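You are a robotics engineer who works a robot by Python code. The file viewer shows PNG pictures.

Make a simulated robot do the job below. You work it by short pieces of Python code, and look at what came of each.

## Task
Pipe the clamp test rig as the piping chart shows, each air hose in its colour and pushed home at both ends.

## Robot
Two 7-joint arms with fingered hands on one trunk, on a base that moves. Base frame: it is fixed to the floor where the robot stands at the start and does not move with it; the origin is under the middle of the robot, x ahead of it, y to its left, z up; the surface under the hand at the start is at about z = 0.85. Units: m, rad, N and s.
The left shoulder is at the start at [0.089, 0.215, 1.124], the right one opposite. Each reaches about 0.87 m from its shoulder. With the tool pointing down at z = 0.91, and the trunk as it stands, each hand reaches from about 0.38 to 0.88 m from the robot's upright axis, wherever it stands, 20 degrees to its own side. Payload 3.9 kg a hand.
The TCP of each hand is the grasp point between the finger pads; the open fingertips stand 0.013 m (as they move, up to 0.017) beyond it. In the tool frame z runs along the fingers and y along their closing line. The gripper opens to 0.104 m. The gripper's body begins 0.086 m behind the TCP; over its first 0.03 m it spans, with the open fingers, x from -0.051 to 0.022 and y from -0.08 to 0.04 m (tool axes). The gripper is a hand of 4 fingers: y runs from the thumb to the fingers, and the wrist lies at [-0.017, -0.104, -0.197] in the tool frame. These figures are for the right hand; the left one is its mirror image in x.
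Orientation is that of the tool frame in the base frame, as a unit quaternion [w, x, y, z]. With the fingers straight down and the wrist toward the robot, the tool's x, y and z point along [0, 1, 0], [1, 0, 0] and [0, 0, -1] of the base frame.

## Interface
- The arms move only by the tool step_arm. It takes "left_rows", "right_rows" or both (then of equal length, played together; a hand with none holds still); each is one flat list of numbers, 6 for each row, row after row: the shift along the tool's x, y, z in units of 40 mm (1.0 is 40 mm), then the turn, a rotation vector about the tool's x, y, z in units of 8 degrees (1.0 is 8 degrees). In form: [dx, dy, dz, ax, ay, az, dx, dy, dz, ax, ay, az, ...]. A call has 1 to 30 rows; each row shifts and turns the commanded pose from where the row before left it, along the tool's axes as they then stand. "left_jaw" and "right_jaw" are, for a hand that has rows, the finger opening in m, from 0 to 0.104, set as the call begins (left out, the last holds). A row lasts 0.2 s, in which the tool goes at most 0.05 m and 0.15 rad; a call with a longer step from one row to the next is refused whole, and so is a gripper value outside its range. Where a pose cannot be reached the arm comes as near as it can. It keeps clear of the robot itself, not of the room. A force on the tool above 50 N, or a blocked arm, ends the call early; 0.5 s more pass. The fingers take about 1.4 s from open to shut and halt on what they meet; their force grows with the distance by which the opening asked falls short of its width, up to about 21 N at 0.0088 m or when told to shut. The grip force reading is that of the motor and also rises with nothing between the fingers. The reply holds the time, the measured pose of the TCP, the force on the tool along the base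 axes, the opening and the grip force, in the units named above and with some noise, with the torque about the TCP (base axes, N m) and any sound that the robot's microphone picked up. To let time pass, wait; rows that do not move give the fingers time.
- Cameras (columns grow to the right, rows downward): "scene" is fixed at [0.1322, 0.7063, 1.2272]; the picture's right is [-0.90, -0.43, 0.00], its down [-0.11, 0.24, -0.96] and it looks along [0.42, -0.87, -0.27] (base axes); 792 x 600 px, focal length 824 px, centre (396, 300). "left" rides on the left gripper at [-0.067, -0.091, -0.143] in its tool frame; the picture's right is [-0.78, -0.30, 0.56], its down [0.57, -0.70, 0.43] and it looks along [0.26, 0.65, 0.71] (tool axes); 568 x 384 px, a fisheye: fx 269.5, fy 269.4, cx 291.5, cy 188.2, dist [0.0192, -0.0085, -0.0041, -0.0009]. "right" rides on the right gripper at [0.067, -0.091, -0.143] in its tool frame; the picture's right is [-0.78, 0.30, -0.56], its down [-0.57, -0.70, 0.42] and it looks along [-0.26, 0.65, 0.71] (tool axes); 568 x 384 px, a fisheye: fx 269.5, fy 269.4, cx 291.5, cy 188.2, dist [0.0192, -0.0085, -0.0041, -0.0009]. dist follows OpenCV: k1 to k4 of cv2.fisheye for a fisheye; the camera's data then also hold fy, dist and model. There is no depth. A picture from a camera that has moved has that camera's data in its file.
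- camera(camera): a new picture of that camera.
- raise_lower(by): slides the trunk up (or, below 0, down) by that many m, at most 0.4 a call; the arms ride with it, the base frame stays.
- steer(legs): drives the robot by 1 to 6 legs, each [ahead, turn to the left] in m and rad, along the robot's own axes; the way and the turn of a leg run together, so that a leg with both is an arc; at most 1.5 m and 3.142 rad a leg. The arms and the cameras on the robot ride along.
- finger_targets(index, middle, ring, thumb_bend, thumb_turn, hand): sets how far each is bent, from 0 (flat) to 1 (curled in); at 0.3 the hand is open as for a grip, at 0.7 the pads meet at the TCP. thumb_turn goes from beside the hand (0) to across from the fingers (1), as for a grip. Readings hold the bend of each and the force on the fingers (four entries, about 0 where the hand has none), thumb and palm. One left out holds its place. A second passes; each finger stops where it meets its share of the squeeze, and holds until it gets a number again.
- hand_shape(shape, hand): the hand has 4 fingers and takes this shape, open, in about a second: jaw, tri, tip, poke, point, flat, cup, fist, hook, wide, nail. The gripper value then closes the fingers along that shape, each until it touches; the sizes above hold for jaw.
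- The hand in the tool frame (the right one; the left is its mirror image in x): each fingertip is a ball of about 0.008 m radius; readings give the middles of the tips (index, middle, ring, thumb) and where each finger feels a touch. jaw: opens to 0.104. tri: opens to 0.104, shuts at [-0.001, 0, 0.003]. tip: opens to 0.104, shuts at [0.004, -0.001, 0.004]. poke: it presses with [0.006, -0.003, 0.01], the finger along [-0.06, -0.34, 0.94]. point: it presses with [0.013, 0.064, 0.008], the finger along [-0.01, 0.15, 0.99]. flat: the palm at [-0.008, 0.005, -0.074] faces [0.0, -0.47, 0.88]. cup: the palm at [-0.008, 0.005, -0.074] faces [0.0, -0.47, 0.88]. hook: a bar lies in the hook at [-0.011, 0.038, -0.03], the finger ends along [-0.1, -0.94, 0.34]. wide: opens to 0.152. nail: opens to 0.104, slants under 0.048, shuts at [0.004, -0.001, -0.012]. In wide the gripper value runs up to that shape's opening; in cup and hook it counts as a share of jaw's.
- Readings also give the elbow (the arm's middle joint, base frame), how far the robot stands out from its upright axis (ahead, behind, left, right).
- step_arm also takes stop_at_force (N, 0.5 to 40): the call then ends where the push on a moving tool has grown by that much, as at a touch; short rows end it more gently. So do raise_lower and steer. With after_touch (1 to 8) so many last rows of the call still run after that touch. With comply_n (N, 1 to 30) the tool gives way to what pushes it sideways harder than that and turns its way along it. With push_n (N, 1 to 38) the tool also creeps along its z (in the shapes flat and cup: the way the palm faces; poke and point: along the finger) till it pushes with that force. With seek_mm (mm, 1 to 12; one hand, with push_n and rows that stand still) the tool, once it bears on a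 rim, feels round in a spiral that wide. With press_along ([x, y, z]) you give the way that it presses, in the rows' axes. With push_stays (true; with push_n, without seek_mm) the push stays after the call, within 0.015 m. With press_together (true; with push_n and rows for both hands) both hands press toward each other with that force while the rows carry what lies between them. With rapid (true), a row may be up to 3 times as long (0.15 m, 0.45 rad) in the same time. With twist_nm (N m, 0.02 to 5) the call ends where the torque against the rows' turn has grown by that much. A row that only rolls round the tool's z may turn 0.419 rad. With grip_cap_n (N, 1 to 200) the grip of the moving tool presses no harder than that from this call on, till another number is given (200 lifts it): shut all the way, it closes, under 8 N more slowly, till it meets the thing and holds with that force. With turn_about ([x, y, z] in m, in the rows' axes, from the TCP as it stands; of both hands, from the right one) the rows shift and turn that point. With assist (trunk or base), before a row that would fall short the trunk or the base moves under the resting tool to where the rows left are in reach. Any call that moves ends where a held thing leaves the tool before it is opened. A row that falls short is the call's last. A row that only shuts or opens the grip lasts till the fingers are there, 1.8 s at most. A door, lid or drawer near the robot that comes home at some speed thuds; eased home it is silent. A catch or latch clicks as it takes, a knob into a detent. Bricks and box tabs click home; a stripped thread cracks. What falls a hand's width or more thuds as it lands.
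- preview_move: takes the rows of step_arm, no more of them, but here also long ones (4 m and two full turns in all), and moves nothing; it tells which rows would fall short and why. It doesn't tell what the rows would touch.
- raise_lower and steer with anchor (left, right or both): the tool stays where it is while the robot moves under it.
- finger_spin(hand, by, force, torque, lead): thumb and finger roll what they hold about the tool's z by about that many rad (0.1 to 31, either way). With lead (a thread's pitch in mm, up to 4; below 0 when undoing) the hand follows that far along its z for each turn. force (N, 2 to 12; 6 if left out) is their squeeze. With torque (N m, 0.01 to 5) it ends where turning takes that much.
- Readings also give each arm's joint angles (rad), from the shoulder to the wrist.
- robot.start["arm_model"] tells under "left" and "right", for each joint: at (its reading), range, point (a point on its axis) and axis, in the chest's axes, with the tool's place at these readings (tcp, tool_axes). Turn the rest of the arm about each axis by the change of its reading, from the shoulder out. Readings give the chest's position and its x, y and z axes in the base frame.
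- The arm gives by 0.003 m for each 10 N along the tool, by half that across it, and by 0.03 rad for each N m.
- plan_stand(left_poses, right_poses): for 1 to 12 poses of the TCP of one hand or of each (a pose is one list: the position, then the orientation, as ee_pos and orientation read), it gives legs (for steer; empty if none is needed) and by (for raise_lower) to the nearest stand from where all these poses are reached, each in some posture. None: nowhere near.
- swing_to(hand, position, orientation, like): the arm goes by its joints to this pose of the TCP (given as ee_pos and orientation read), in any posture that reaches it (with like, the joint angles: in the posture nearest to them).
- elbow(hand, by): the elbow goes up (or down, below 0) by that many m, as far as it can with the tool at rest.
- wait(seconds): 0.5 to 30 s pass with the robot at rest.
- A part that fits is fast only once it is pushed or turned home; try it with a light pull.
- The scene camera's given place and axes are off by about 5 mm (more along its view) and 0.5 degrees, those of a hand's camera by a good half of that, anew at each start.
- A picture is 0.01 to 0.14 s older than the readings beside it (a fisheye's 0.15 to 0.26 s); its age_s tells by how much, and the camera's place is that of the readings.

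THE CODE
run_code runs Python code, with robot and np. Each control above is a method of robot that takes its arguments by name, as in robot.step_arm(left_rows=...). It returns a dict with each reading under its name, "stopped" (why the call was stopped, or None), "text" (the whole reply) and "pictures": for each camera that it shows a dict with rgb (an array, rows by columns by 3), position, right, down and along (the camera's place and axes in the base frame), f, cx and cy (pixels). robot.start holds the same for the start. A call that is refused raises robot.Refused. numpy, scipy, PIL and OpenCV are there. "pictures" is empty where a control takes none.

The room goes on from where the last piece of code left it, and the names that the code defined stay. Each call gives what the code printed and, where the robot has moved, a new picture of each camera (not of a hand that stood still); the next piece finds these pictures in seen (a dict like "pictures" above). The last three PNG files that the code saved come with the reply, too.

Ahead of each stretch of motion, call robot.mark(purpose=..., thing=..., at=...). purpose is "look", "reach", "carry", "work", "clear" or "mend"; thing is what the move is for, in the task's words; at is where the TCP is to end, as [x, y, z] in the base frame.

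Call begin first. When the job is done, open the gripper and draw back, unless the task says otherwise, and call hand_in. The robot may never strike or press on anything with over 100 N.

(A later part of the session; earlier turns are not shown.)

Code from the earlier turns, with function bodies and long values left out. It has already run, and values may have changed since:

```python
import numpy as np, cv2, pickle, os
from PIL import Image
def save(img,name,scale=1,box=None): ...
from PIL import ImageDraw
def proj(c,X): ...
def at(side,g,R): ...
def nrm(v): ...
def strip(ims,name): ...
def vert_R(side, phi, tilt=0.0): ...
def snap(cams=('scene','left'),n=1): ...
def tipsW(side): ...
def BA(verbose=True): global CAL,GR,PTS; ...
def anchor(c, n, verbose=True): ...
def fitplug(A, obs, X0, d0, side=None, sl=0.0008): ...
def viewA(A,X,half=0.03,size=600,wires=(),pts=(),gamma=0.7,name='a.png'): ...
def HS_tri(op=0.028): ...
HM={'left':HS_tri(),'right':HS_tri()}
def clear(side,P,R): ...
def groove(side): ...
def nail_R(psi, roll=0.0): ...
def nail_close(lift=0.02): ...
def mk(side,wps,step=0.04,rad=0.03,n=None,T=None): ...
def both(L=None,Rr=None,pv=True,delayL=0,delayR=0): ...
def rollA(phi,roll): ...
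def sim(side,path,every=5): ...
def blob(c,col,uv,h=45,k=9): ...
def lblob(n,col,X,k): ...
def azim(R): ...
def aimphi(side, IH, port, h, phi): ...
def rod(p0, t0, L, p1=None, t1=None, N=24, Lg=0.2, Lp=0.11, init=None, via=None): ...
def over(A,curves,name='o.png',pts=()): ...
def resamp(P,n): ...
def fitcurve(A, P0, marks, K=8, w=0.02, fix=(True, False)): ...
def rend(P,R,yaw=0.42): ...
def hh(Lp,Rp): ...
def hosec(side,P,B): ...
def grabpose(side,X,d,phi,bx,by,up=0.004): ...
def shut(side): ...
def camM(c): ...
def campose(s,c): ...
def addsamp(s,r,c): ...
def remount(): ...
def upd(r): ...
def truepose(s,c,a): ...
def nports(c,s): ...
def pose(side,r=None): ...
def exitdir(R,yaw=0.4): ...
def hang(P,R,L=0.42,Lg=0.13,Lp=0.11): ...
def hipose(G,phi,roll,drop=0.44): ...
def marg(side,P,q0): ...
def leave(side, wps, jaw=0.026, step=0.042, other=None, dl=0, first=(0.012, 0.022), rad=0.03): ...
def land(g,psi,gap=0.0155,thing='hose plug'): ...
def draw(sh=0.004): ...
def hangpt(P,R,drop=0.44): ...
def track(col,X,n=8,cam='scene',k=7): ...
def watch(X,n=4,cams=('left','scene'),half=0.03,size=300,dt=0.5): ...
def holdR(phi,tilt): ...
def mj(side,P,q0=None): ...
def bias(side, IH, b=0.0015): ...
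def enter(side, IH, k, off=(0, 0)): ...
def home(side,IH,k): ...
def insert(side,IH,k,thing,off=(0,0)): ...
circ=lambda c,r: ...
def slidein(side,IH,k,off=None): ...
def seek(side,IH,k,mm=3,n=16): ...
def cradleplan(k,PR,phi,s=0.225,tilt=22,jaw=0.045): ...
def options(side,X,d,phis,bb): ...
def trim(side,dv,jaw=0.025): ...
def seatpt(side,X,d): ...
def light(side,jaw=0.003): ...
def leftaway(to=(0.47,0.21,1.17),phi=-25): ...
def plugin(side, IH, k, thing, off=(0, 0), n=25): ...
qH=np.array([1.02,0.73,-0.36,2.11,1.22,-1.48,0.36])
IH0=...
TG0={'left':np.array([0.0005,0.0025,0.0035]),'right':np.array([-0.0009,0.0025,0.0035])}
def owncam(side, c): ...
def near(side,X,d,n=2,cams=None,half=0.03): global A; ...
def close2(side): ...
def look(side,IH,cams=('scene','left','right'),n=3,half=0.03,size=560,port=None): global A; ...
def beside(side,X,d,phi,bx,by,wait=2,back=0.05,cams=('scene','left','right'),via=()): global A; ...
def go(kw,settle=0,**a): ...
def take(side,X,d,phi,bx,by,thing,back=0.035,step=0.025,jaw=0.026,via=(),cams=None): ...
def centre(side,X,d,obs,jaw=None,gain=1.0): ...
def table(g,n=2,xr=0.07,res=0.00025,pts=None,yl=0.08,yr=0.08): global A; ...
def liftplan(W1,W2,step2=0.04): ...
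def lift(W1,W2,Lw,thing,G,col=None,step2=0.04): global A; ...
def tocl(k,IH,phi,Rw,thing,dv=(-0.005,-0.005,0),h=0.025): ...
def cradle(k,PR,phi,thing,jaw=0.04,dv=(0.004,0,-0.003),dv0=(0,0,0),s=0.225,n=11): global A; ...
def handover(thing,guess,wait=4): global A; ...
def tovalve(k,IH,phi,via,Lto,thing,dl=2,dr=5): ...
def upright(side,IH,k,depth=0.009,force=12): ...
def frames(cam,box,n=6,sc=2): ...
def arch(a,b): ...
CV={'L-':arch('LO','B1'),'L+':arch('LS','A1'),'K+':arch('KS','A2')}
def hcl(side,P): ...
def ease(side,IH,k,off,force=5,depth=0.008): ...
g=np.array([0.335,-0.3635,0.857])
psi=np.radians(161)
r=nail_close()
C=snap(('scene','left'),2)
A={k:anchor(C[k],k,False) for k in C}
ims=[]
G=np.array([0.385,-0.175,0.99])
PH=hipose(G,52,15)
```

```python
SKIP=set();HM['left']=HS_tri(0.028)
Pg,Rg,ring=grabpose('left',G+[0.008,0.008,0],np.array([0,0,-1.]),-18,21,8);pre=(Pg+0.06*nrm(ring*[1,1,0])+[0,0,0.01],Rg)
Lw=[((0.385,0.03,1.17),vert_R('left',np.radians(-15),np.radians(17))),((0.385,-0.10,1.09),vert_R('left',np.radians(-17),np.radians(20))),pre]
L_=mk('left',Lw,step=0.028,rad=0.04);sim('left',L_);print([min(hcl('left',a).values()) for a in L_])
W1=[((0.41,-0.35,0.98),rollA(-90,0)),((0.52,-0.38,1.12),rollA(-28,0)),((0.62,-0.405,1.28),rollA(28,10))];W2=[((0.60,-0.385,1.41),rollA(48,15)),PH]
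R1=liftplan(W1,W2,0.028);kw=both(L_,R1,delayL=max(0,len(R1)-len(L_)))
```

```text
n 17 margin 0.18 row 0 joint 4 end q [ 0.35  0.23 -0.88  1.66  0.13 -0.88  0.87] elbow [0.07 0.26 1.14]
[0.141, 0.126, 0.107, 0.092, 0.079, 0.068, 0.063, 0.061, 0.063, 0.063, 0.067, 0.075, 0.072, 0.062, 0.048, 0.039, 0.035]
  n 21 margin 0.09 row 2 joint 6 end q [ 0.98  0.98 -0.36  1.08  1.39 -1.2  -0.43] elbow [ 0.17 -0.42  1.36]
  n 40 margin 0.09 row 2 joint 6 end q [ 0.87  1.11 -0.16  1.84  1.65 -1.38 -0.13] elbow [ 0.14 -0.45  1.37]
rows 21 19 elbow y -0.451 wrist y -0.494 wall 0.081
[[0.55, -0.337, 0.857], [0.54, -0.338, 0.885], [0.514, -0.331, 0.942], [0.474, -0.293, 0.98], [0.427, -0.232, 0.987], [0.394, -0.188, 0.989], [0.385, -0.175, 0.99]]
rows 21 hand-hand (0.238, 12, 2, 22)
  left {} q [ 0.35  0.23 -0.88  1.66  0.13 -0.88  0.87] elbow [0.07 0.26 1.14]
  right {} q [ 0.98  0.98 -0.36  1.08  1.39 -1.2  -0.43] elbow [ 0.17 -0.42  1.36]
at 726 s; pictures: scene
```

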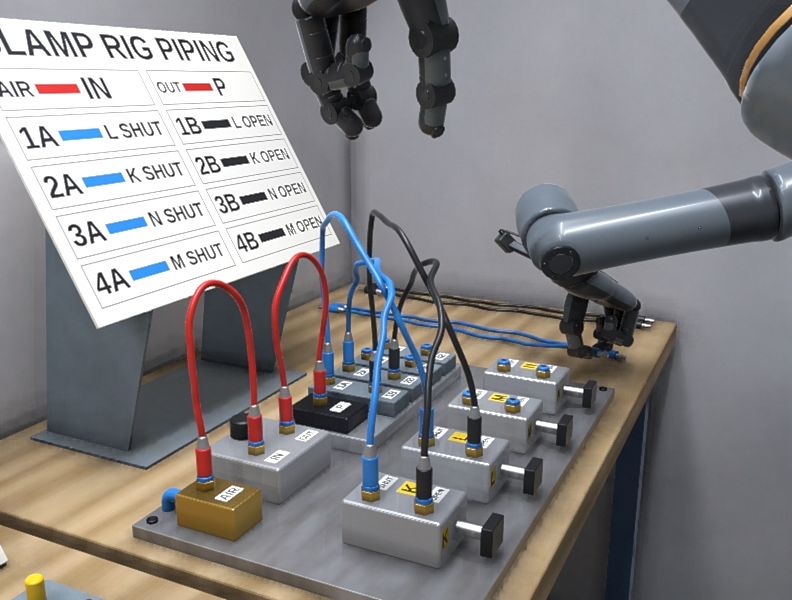

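```python
W1=[((0.425,-0.36,0.98),rollA(-84,0)),((0.525,-0.385,1.12),rollA(-28,0)),((0.62,-0.405,1.28),rollA(28,10))]
lift(W1,W2,Lw,'third blue hose',G,step2=0.028)
```

```text
rows 21 hand-hand (0.242, 12, 2, 22)
  left {} q [ 0.35  0.23 -0.88  1.66  0.13 -0.88  0.87] elbow [0.07 0.26 1.14]
  right {} q [ 0.98  0.98 -0.36  1.08  1.39 -1.2  -0.43] elbow [ 0.17 -0.42  1.36]
left t 730.2  [ 0.4104 -0.1095  1.0077] F [-0.1, 0.2, -0.9] ff [0.0, 0.0, 0.0, 0.1, 0.1] 
right t 730.2  [ 0.6207 -0.4068  1.2802] F [-0.1, 0.6, 0.1] ff [6.9, 0.0, 0.0, 0.0, 7.2] 
rows 19 hand-hand (0.312, 18, 20, 0)
  right {} q [ 0.87  1.09 -0.15  1.83  1.63 -1.39 -0.13] elbow [ 0.14 -0.45  1.36]
right t 735.7  [ 0.4788 -0.2084  1.4191] F [-1.0, -0.1, -0.4] ff [7.2, 0.0, 0.1, 0.0, 7.6] 
scene box 487 257 scale 8.571
left box 327 166 scale 5.66
at 741 s; pictures: scene, right, left, a.png
```

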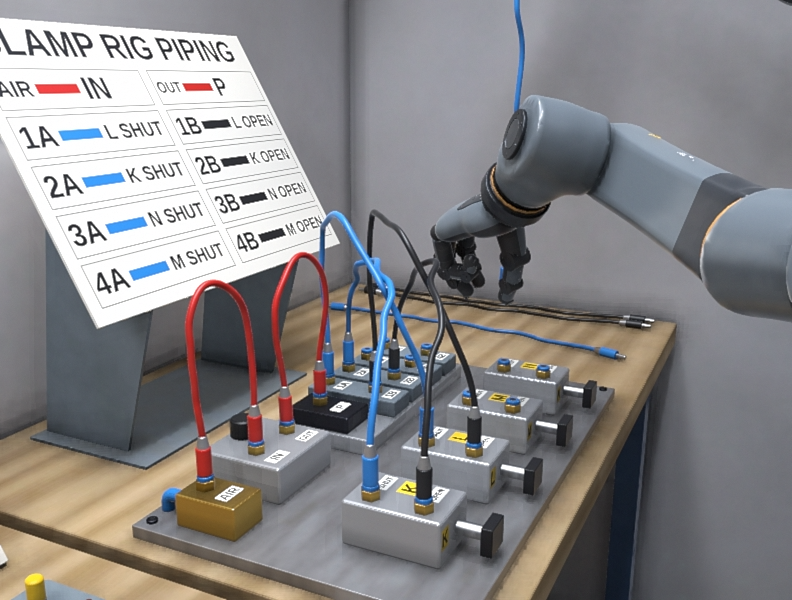

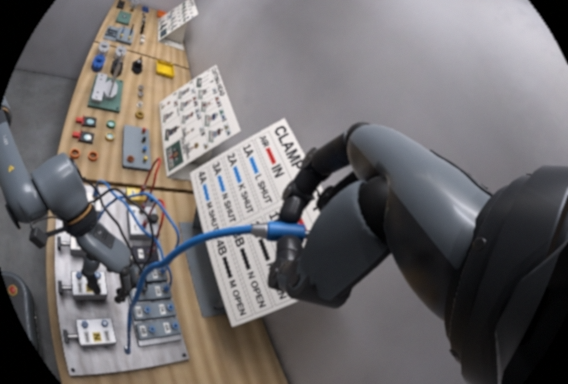

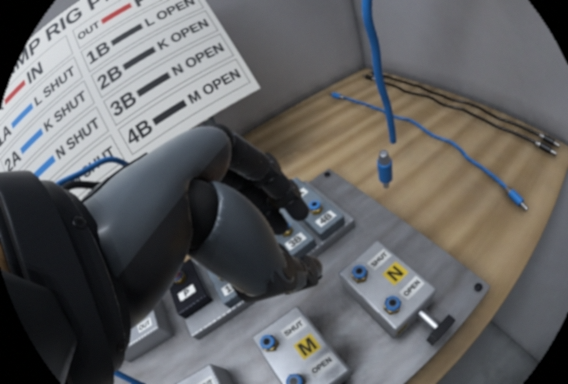

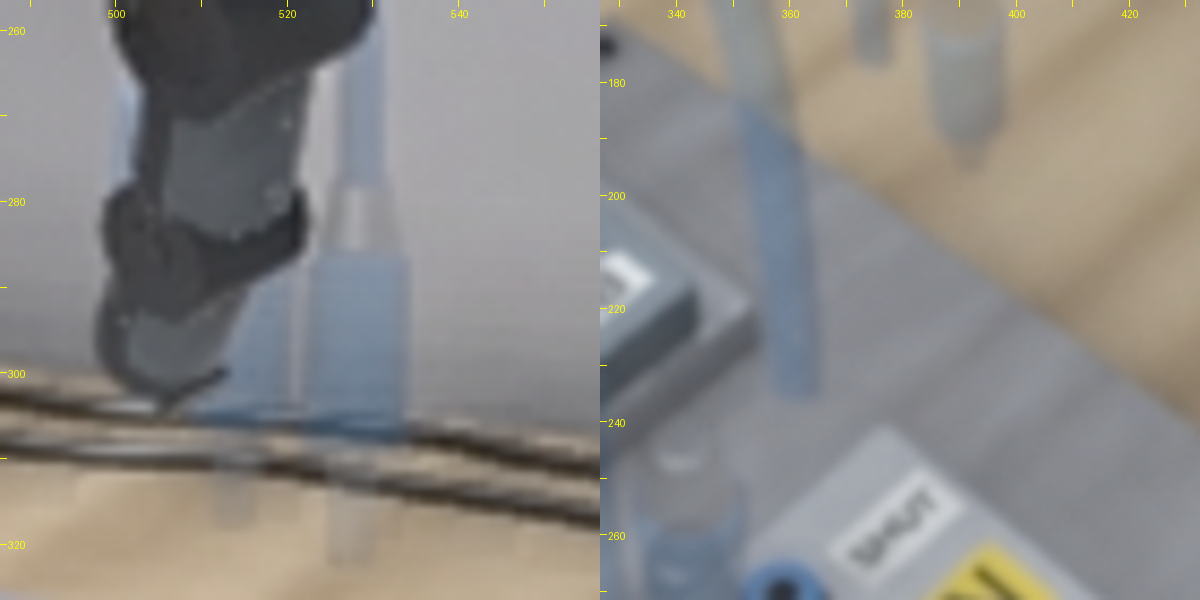

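```python
upd(robot.wait(seconds=28))
C=snap(('scene','left','right'),4);A={k:anchor(C[k],k,False) for k in C};viewA(A,G+[0.008,0.008,0],0.04,600)
```

```text
scene box 484 257 scale 8.571
left box 324 166 scale 5.769
right box 84 304 scale 15.789
at 774 s; pictures: scene, a.png
```

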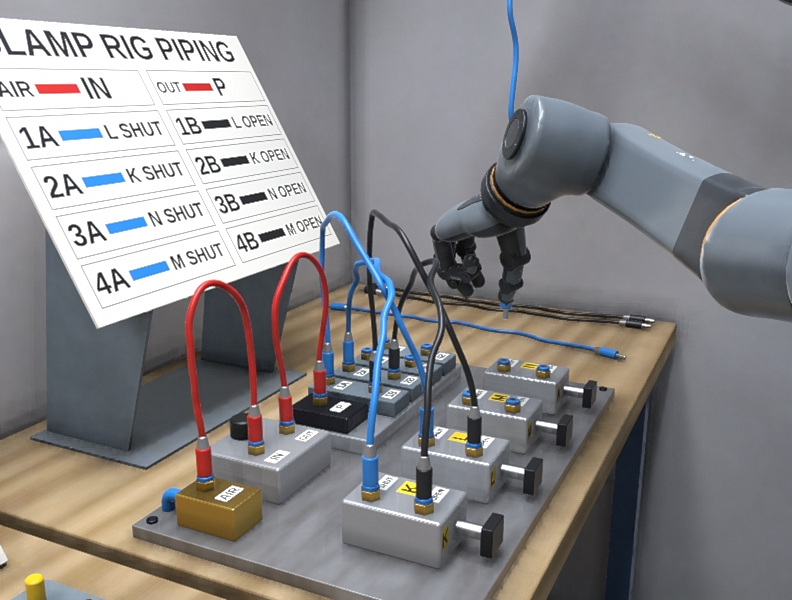

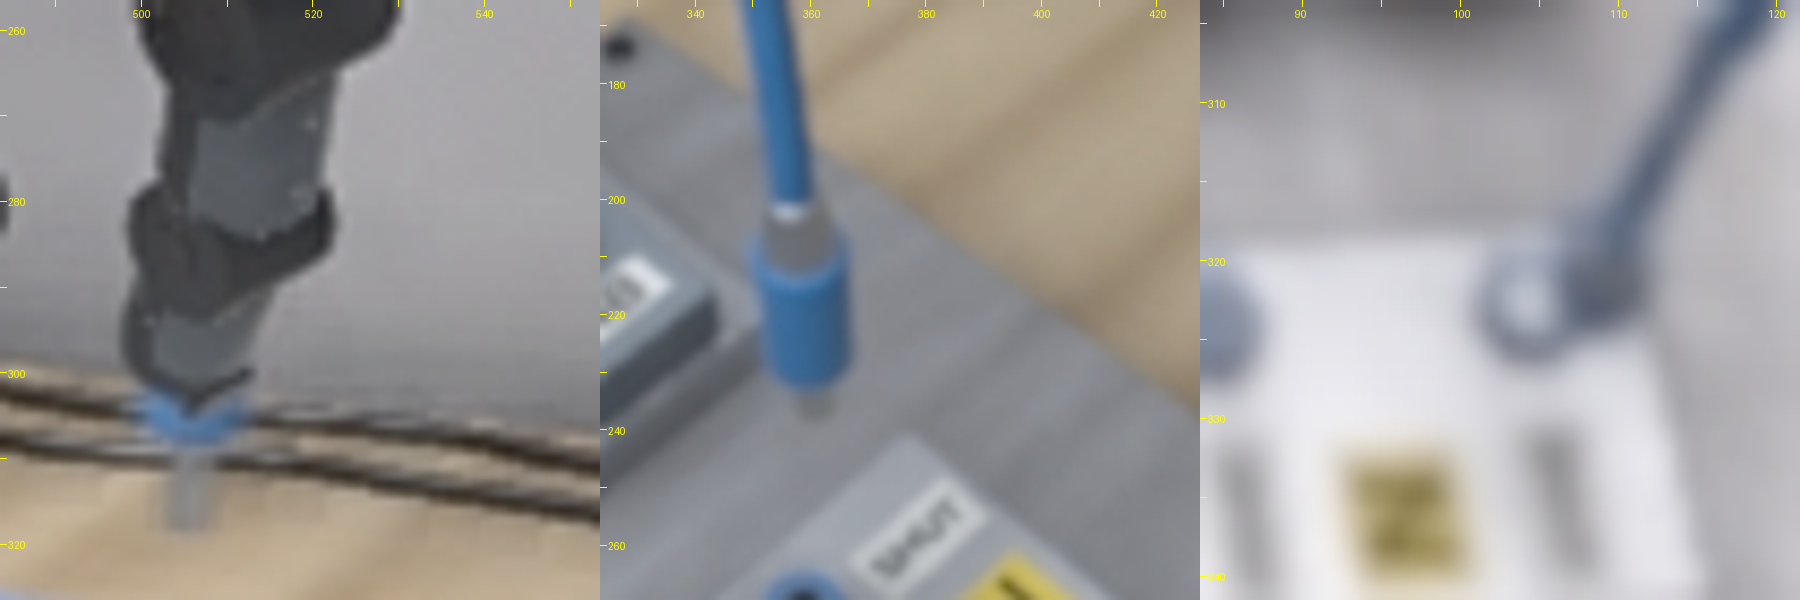

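```python
X,d=fitplug(A,[('scene','tip',(505.5,317.8),.6),('scene','front',(506,307),.7),('left','top',(356.5,200.8),.7),('left','rear',(357.7,208.5),.7),('left','front',(359.7,227.5),.7),('left','tip',(360.8,236),.8),('right','mid',(108.5,321),.8)],G,[0,0,-1])
TG0['left']=np.array([-0.001,0.003,0.0035])
take('left',X,d,-18,21,8,'third blue hose, hanging plug',back=0.025)
```

```text
res [-0.3  0.1  0.1 -0.1  0.1 -0.6 -0.   0.8  0.3 -0.2  0.1  0.   0.5 -0.8  0.  -0. ]
centre [ 0.4056 -0.16    0.9854] dir [ 0.025  0.005 -1.   ] tip [ 0.4063 -0.1598  0.9604]
rows 5 hand-hand (0.308, 4, 20, 0)
  left {} q [ 0.35  0.09 -0.93  1.53 -0.01 -0.84  0.92] elbow [0.07 0.22 1.13]
left t 775.6  [ 0.4026 -0.1577  0.9898] F [0.0, 0.7, -0.4] ff [0.1, 0.1, 0.1, 0.1, 0.0] 
off [ 0.1  1.4 -0.3]
scene {'tip': (505.3, 317.9), 'front': (506.1, 306.9), 'rear': (507.5, 286.4), 'top': (508.1, 277.8)}
left {'tip': (307.8, 255.9), 'front': (303.5, 247.1), 'rear': (294.3, 228.1), 'top': (289.9, 219.0)}
scene box 480 270 scale 11.538
left box 257 196 scale 7.143
centre [-1.3  3.   6.5] at tips [-2.2  3.3  4. ] dir [ 0.35 -0.13  0.93]
at 778 s; pictures: scene, left, a.png
```

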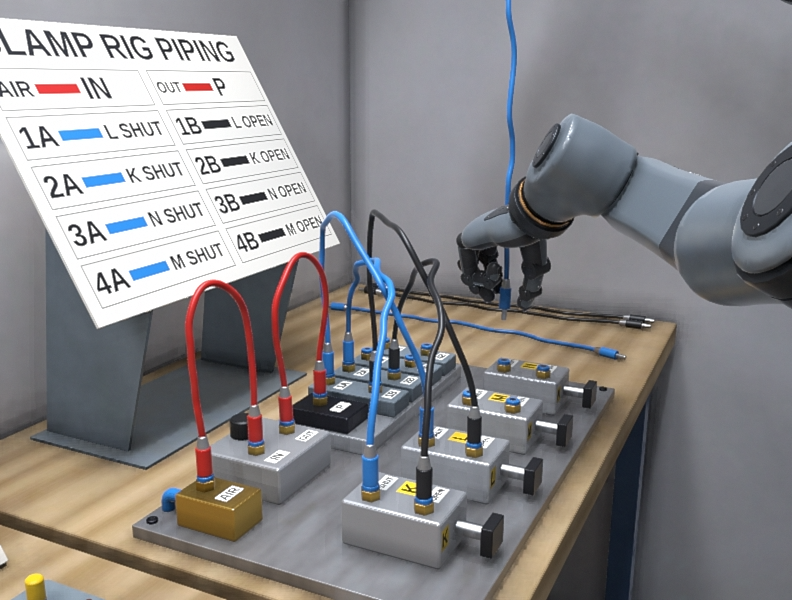

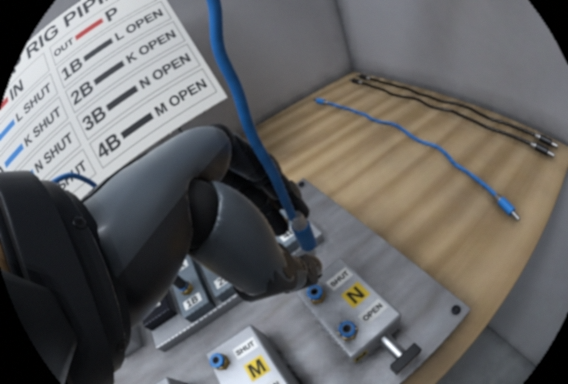

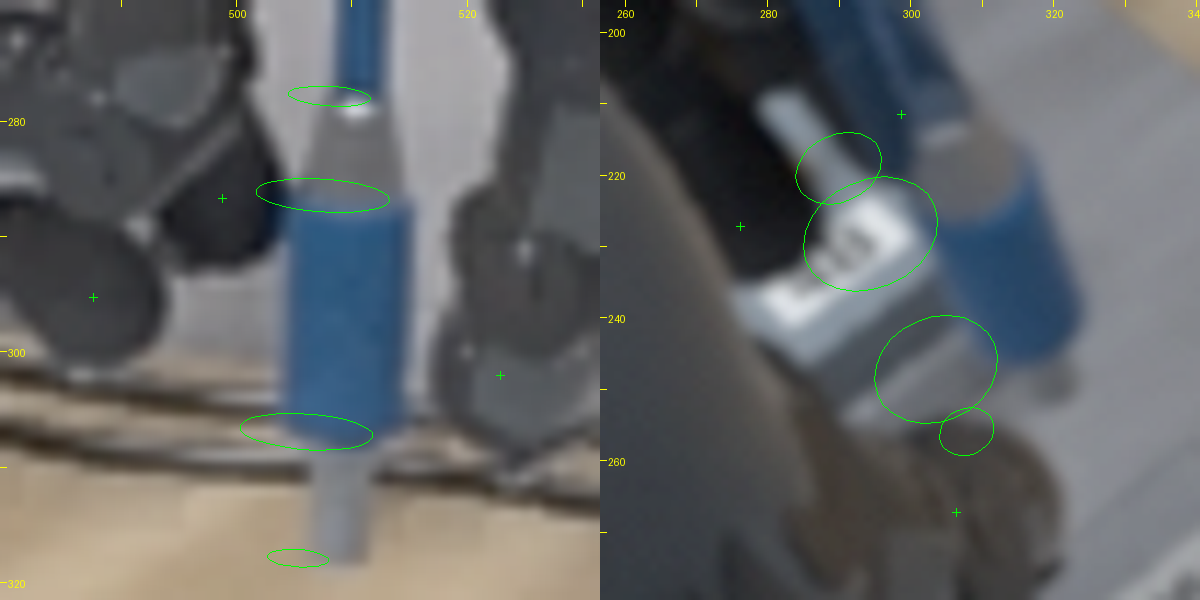

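```python
P,Rg,ring=grabpose('left',X,d,-18,29,8,up=0.003)
m=mk('left',[(P,Rg)],n=6);go(both(m,None),settle=4);upd(robot.wait(seconds=6))
near('left',X,d,n=4)
```

```text
rows 6 hand-hand (0.31, 0, 20, 0)
  left {} q [ 0.45  0.24 -1.03  1.54  0.14 -0.69  1.09] elbow [0.1  0.26 1.15]
left t 781.2  [ 0.4031 -0.1579  0.9909] F [-0.8, -0.5, 1.0] ff [0.1, 0.0, 0.0, 0.0, 0.0] 
scene {'tip': (505.3, 317.9), 'front': (506.1, 306.9), 'rear': (507.5, 286.4), 'top': (508.1, 277.8)}
left {'tip': (301.7, 259.3), 'front': (299.7, 250.0), 'rear': (295.3, 229.8), 'top': (293.2, 220.0)}
scene box 480 270 scale 11.538
left box 255 198 scale 7.143
centre [0.5 2.3 6.8] at tips [-1.   2.7  4. ] dir [ 0.49 -0.12  0.87]
at 787 s; pictures: scene, left, a.png
```

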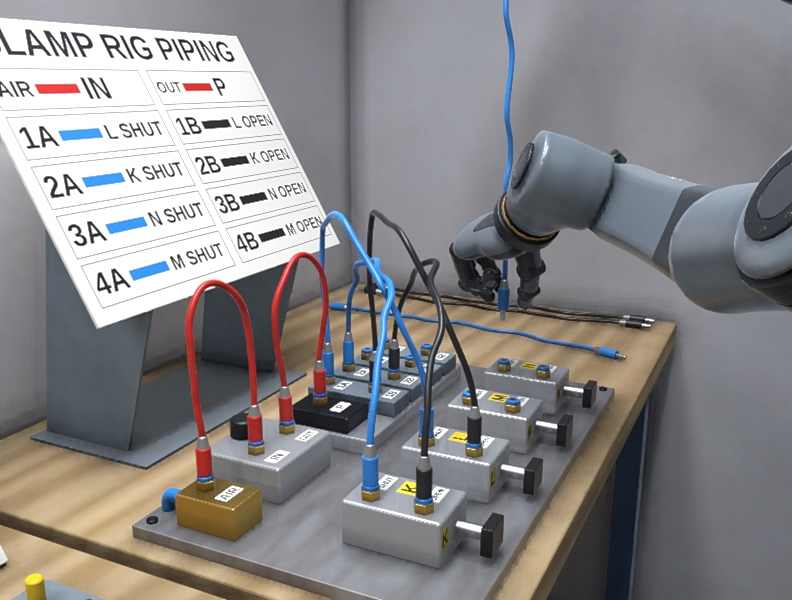

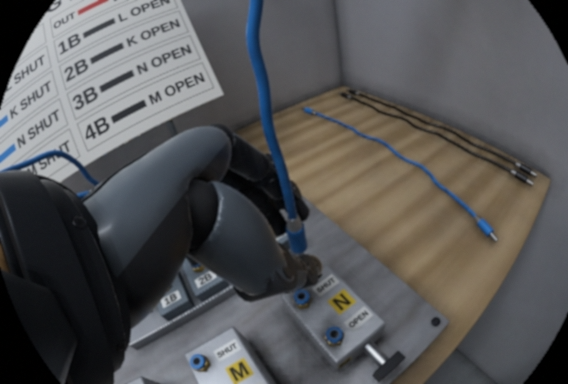

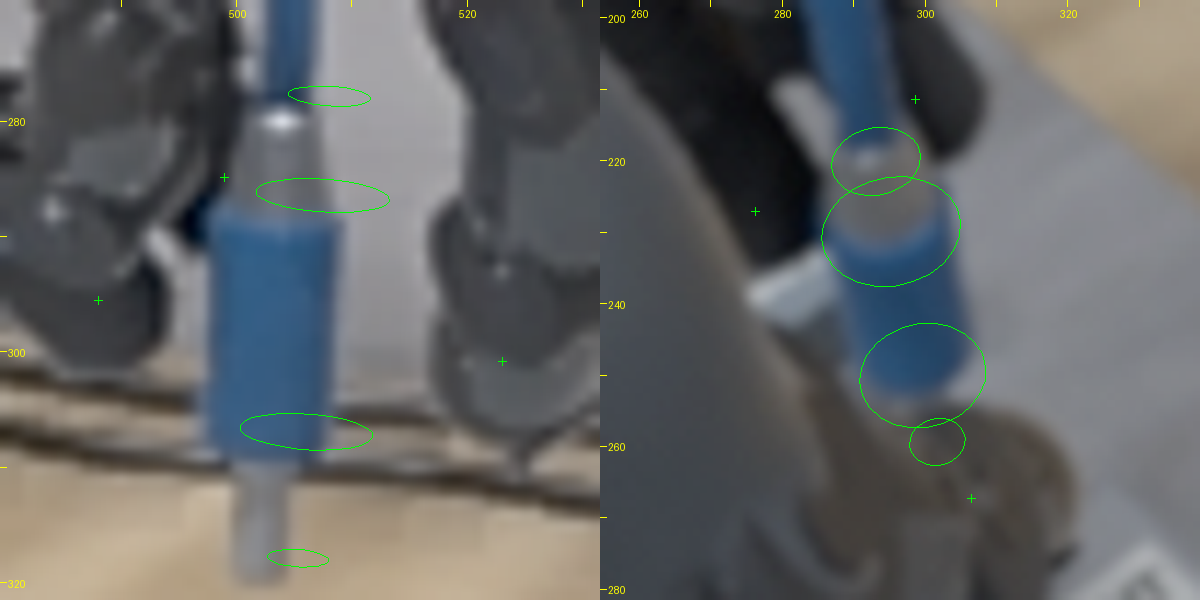

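```python
upd(robot.wait(seconds=2));near('left',X,d,n=4)
```

```text
scene {'tip': (505.3, 317.9), 'front': (506.1, 306.9), 'rear': (507.5, 286.4), 'top': (508.1, 277.8)}
left {'tip': (301.7, 259.3), 'front': (299.7, 250.0), 'rear': (295.3, 229.8), 'top': (293.2, 220.0)}
scene box 480 270 scale 11.538
left box 255 198 scale 7.143
centre [0.5 2.3 6.8] at tips [-1.   2.7  4. ] dir [ 0.49 -0.12  0.87]
at 789 s; pictures: scene, a.png
```

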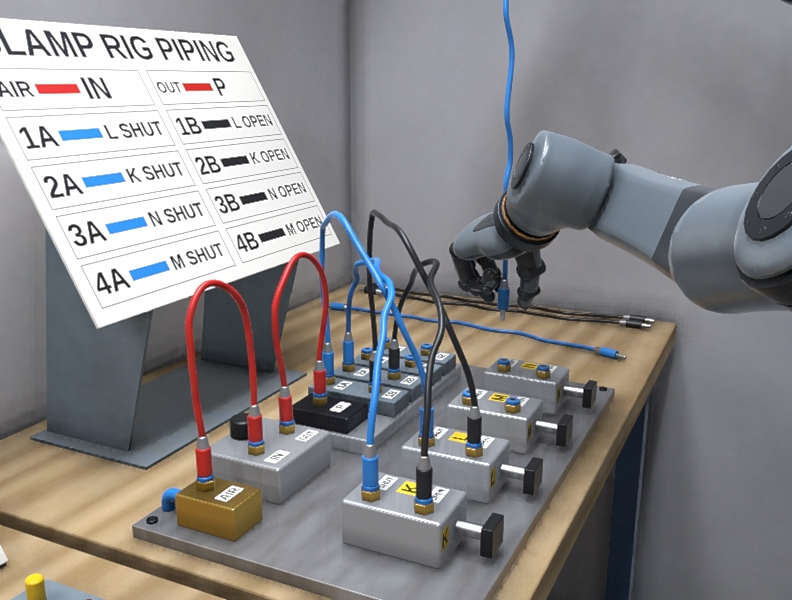

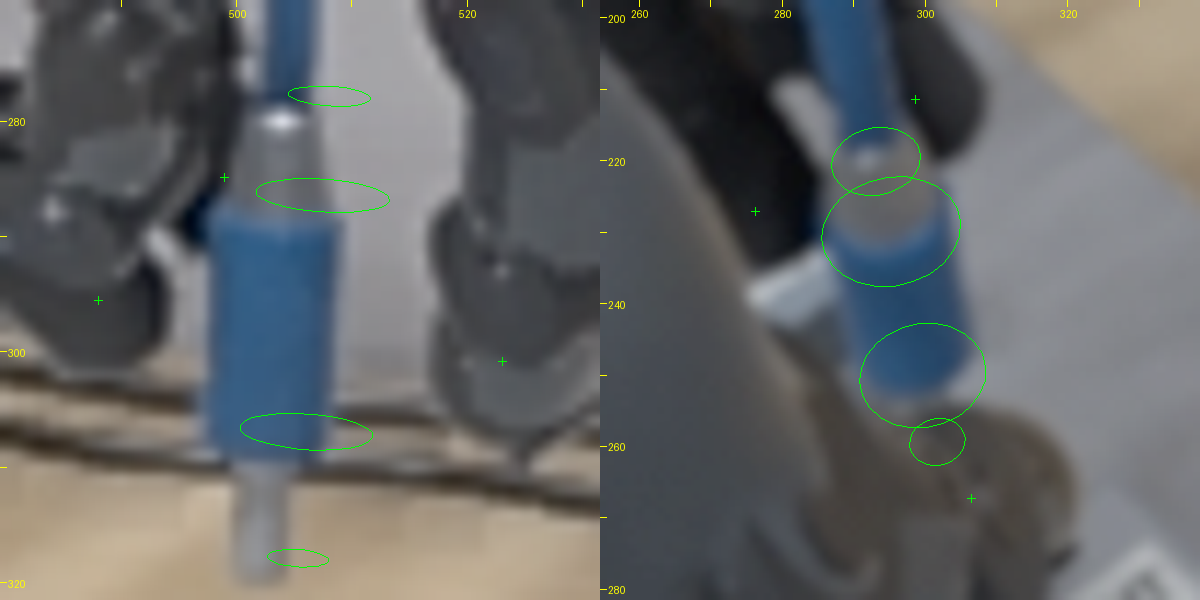

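```python
X,d=centre('left',X,d,[('scene','tip',(502,319.6),.5),('scene','front',(502.4,308.3),.5),('scene','rear',(503.3,288),.5),('scene','top',(503.8,279.5),.6),('left','rear',(294,226.5),.6),('left','front',(298,246.5),.7),('left','top',(292,217.3),.7)])
```

```text
res [-0.5 -0.4 -0.1  0.4  0.4  0.1  0.3 -0.  -0.2  0.1  0.6  0.5 -0.4 -0.6 -0.  -0. ]
centre [ 0.4107 -0.1619  0.9824] dir [ 0.012  0.01  -1.   ] tip [ 0.411  -0.1617  0.9574]
centre [ 2.1  7.2 10.1] at tips [-1.3  8.2  4. ] dir [ 0.49 -0.13  0.86]
trim [-0.   5.7  4. ]
scene {'tip': (501.7, 319.4), 'front': (502.3, 308.5), 'rear': (503.5, 288.1), 'top': (504.0, 279.5)}
left {'tip': (300.4, 261.0), 'front': (298.2, 251.4), 'rear': (293.4, 230.9), 'top': (291.2, 221.0)}
scene box 476 272 scale 11.538
left box 252 198 scale 6.977
centre [1.5 1.3 5.5] at tips [0.7 1.6 4. ] dir [ 0.49 -0.14  0.86]
at 791 s; pictures: scene, left, a.png
```

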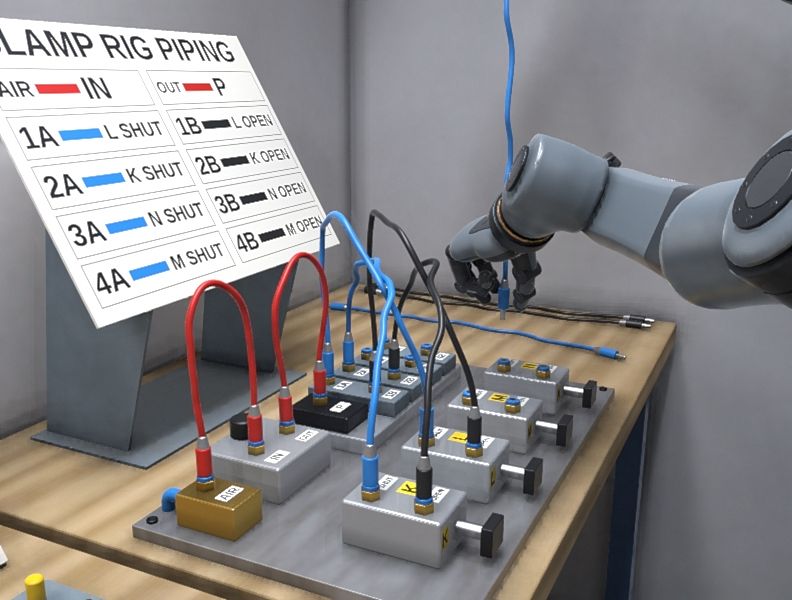

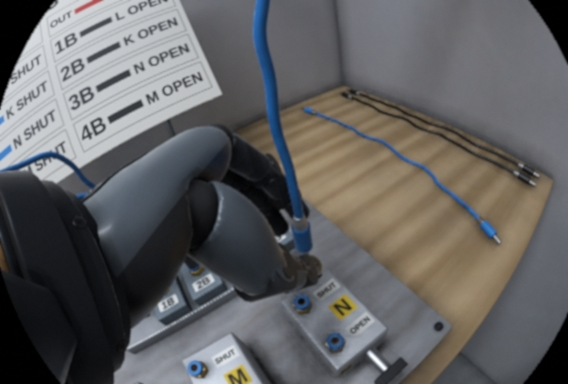

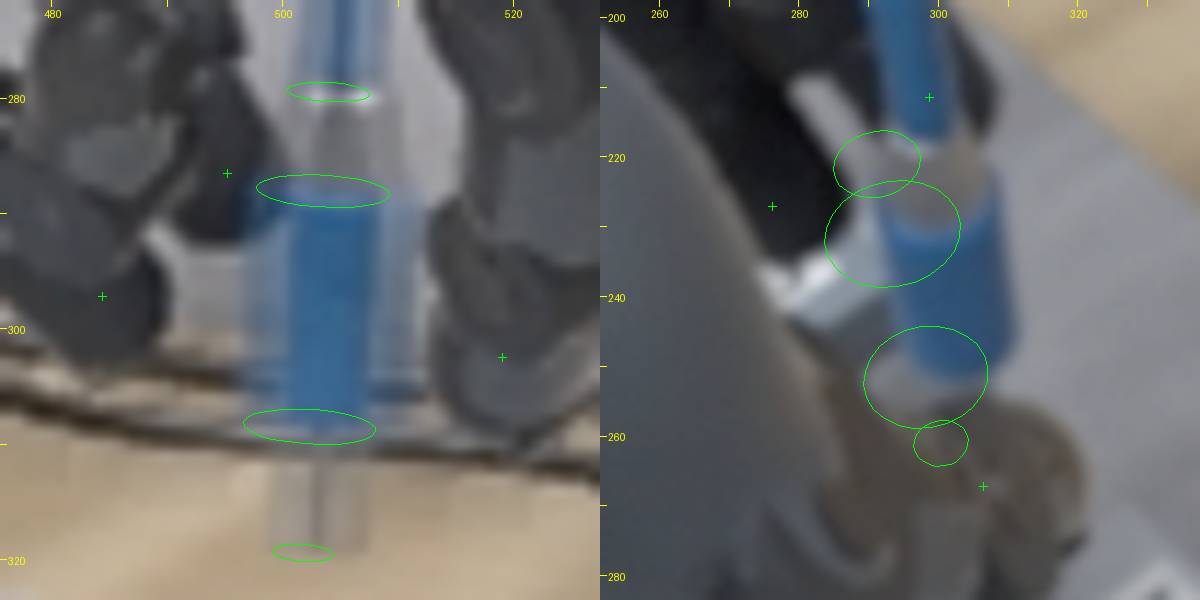

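```python
upd(robot.wait(seconds=8));near('left',X,d,n=4,cams=('scene','left'))
C=snap(('scene','right'),3)
save(C['right']['rgb'],'b.png',4,(20,170,220,380))
```

```text
scene {'tip': (501.7, 319.4), 'front': (502.3, 308.5), 'rear': (503.5, 288.1), 'top': (504.0, 279.5)}
left {'tip': (300.3, 261.0), 'front': (298.1, 251.5), 'rear': (293.3, 230.9), 'top': (291.1, 221.0)}
scene box 476 272 scale 11.538
left box 252 198 scale 6.977
centre [1.5 1.3 5.5] at tips [0.7 1.6 4. ] dir [ 0.48 -0.14  0.86]
at 800 s; pictures: scene, a.png, b.png
```

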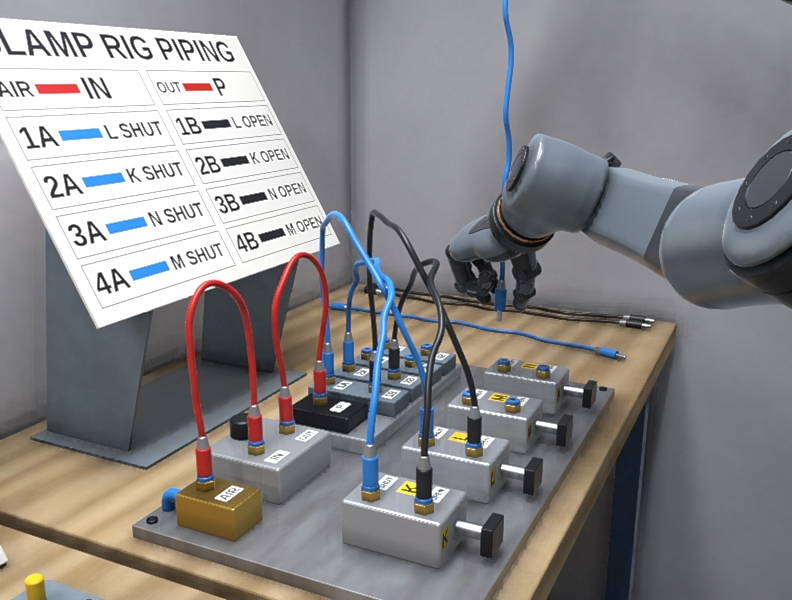

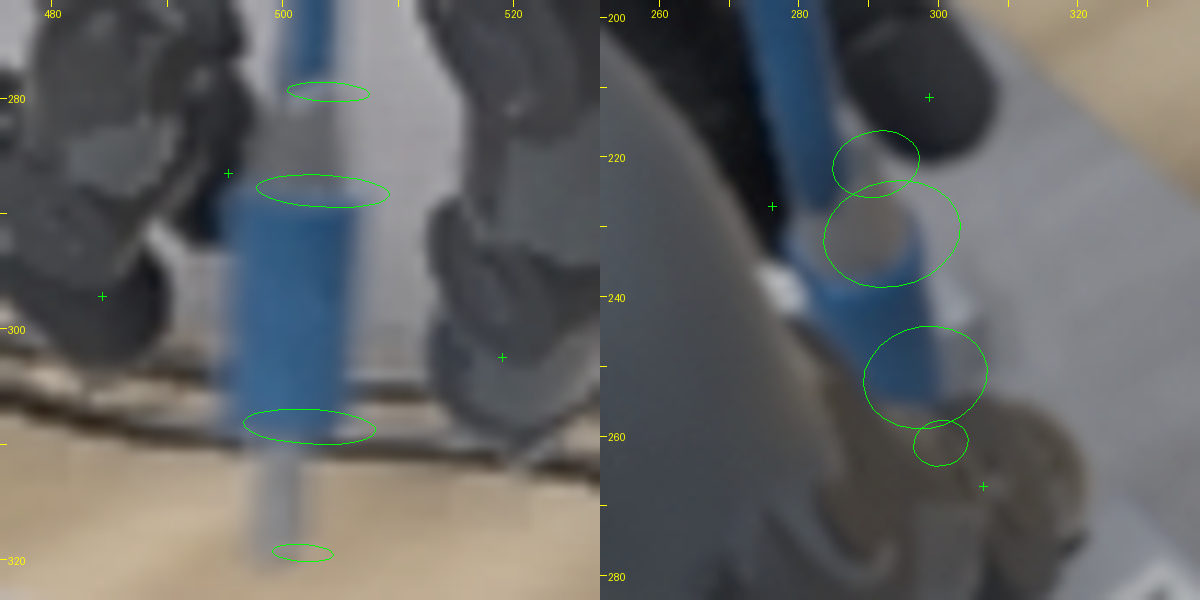

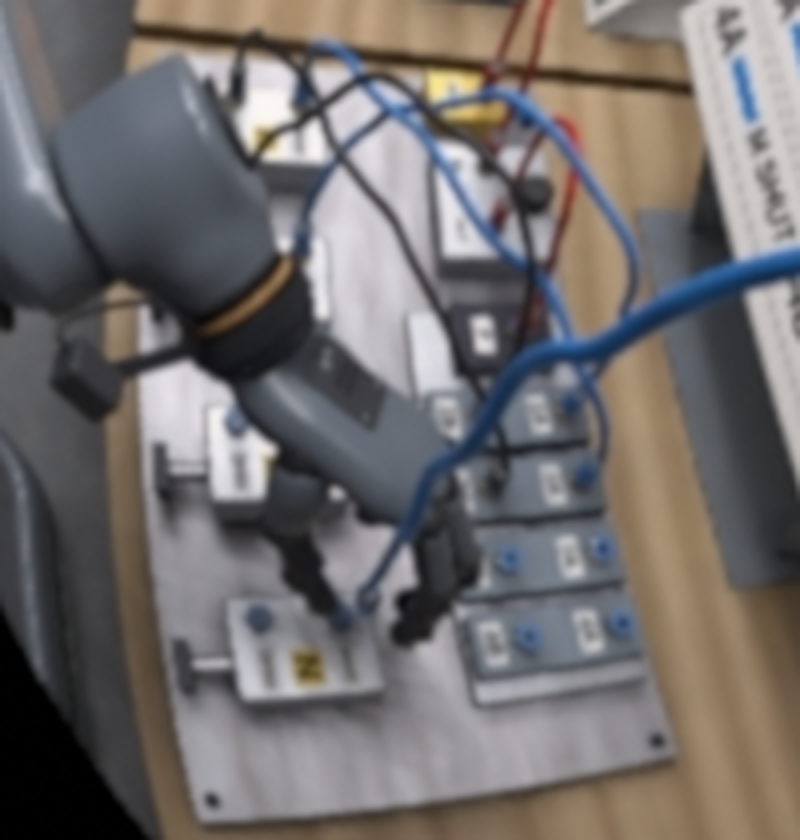

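```python
r=upd(robot.wait(seconds=12));print(pose('right')[0],r['right_ee_pos'],r['chest position'],r['right_fingertips'],r['right_finger forces']);near('left',X,d,n=4,cams=('scene','left'))
```

```text
[ 0.478  -0.2084  1.4187] [0.4787, -0.2084, 1.4192] [-0.1205, 0.0013, 1.402] [[0.0086, 0.0095, -0.0118], [-0.0112, -0.002, -0.0567], [-0.0297, -0.0045, -0.0647], [0.0, -0.0139, -0.0132]] [7.4, 0.0, 0.1, 0.1, 7.4, 0.0]
scene {'tip': (501.7, 319.4), 'front': (502.3, 308.5), 'rear': (503.5, 288.1), 'top': (504.0, 279.5)}
left {'tip': (300.3, 260.9), 'front': (298.1, 251.4), 'rear': (293.3, 230.8), 'top': (291.0, 220.9)}
scene box 476 272 scale 11.538
left box 252 198 scale 6.977
centre [1.5 1.4 5.4] at tips [0.7 1.6 4. ] dir [ 0.48 -0.14  0.86]
at 812 s; pictures: scene, a.png
```

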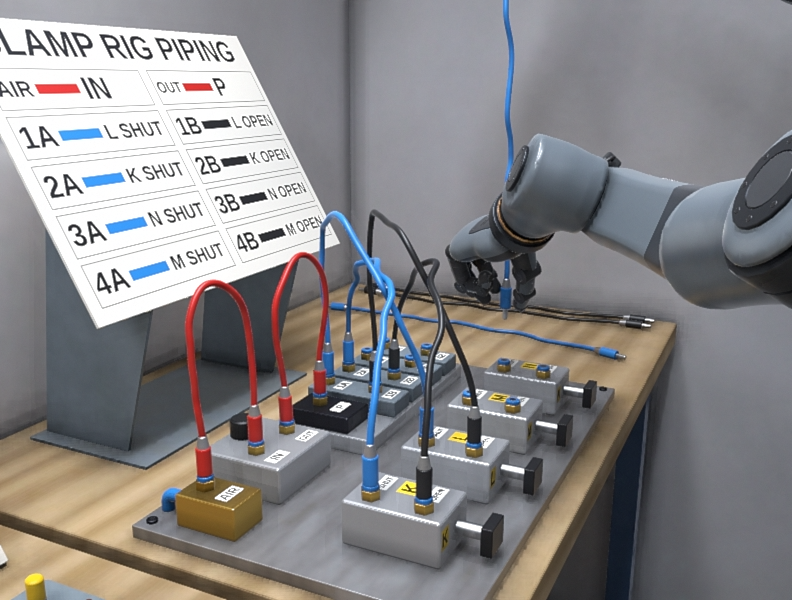

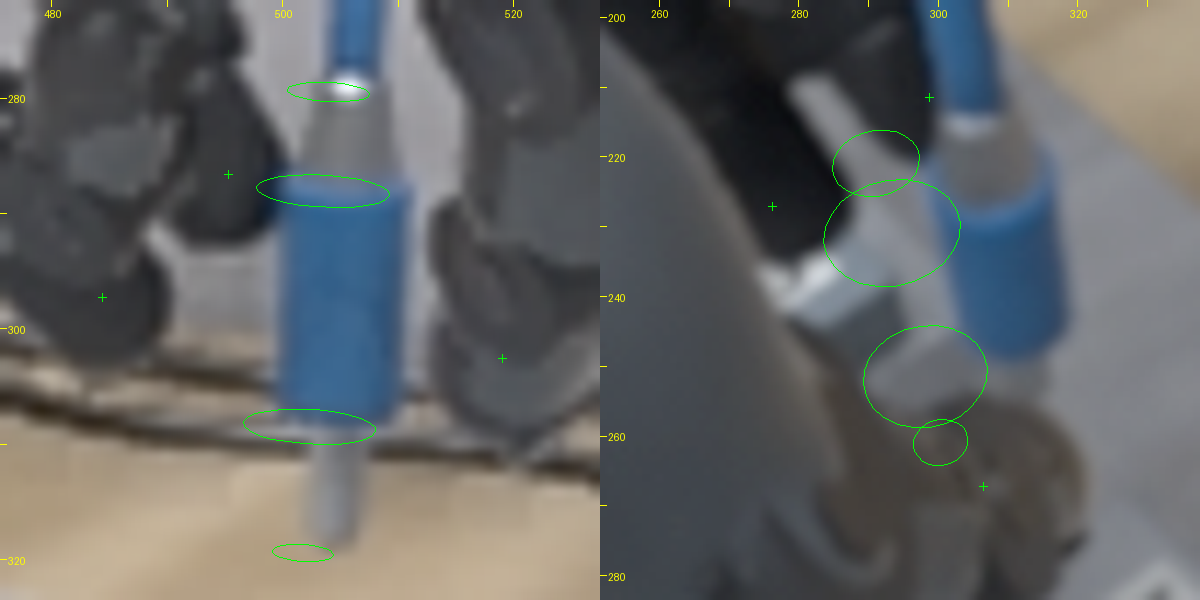

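```python
def bl(c,box):
    im=c['rgb'][box[1]:box[3],box[0]:box[2]].astype(float);m=((im[...,2]-im[...,0])>45).astype(np.uint8)
    import cv2
    m=cv2.morphologyEx(m,cv2.MORPH_OPEN,np.ones((box[4],box[4]),np.uint8));ys,xs=np.nonzero(m)
    return (xs.mean()+box[0],ys.mean()+box[1]) if len(xs) else (np.nan,np.nan)
LOG=[]
for i in range(10):
    r=upd(robot.wait(seconds=0.5));a=robot.camera(camera='left');b=robot.camera(camera='scene')
    ul=bl(a['pictures']['left'],(270,205,335,262,12));us=bl(b['pictures']['scene'],(488,280,520,314,8))
    LOG.append((r['t'],a.get('t'),*ul,*us));print(np.round(np.array(LOG[-1],float),2),a['pictures']['left'].get('age_s'),b['pictures']['scene'].get('age_s'))
```

```text
[812.8     nan 309.7  237.29 506.25 297.75] 0.191 0.029
[813.3     nan 309.6  237.4  506.22 298.19] 0.204 0.041
[813.8     nan 309.73 237.26 506.25 297.75] 0.216 0.054
[814.3     nan 309.5  236.   506.24 298.19] 0.196 0.033
[814.8     nan 309.7  237.29 506.28 297.75] 0.208 0.046
[815.4     nan 309.5  236.5  506.22 298.19] 0.22 0.025
[815.9     nan 309.7  237.29 506.25 297.75] 0.2 0.037
[816.4     nan    nan    nan 500.95 299.9 ] 0.193 0.022
[817.6   nan   nan   nan 501.  299.5] 0.19 0.052
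[818.8     nan    nan    nan 500.98 299.45] 0.195 0.032
at 819 s; pictures: scene
```

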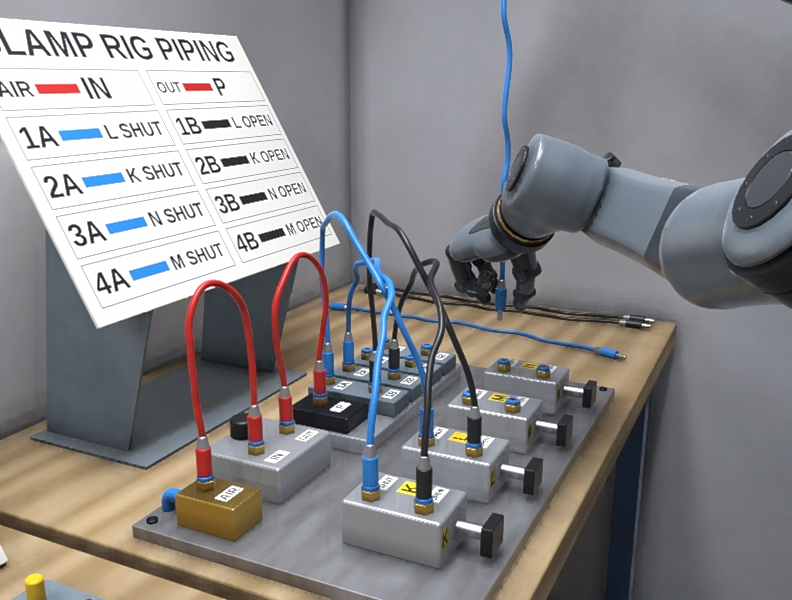

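```python
ims=[]
for i in range(14):
    a=robot.camera(camera='left');c=a['pictures']['left'];ims.append(Image.fromarray(c['rgb']).crop((265,195,335,275)).resize((252,288),Image.BICUBIC))
print(a['text'][:300],a.keys())
W=Image.new('RGB',(252*7,576))
for i,im in enumerate(ims): W.paste(im,(252*(i%7),288*(i//7)))
W.save('b.png')
```

```text
taken dict_keys(['stopped', 'text', 'taken', 'pictures'])
at 819 s; pictures: b.png
```

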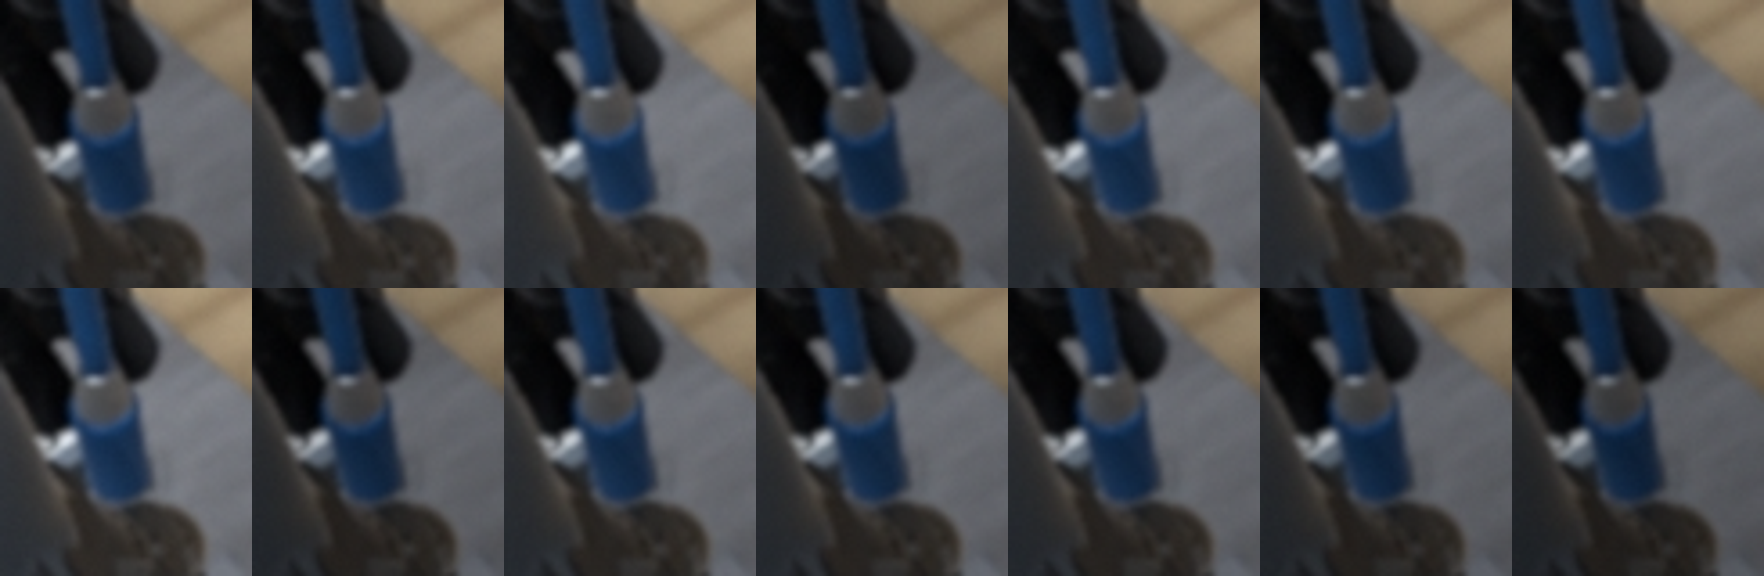

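```python
ims=[]
for w in (0.5,0.8,0.6,0.9,1.5,0.7,2.0):
    r=upd(robot.wait(seconds=w));c=robot.camera(camera='left')['pictures']['left'];print(r['t'],end=' ');ims.append(Image.fromarray(c['rgb']).crop((265,195,335,275)).resize((252,288),Image.BICUBIC))
strip(ims,'b.png');near('left',X,d,n=2)
```

```text
819.4 820.1 820.8 821.6 823.6 824.3 826.3 scene {'tip': (501.7, 319.4), 'front': (502.3, 308.5), 'rear': (503.5, 288.1), 'top': (504.0, 279.5)}
left {'tip': (300.3, 261.0), 'front': (298.1, 251.4), 'rear': (293.3, 230.9), 'top': (291.0, 221.0)}
scene box 476 272 scale 11.538
left box 252 198 scale 6.977
centre [1.5 1.3 5.5] at tips [0.7 1.6 4. ] dir [ 0.48 -0.14  0.86]
at 826 s; pictures: scene, b.png, a.png
```

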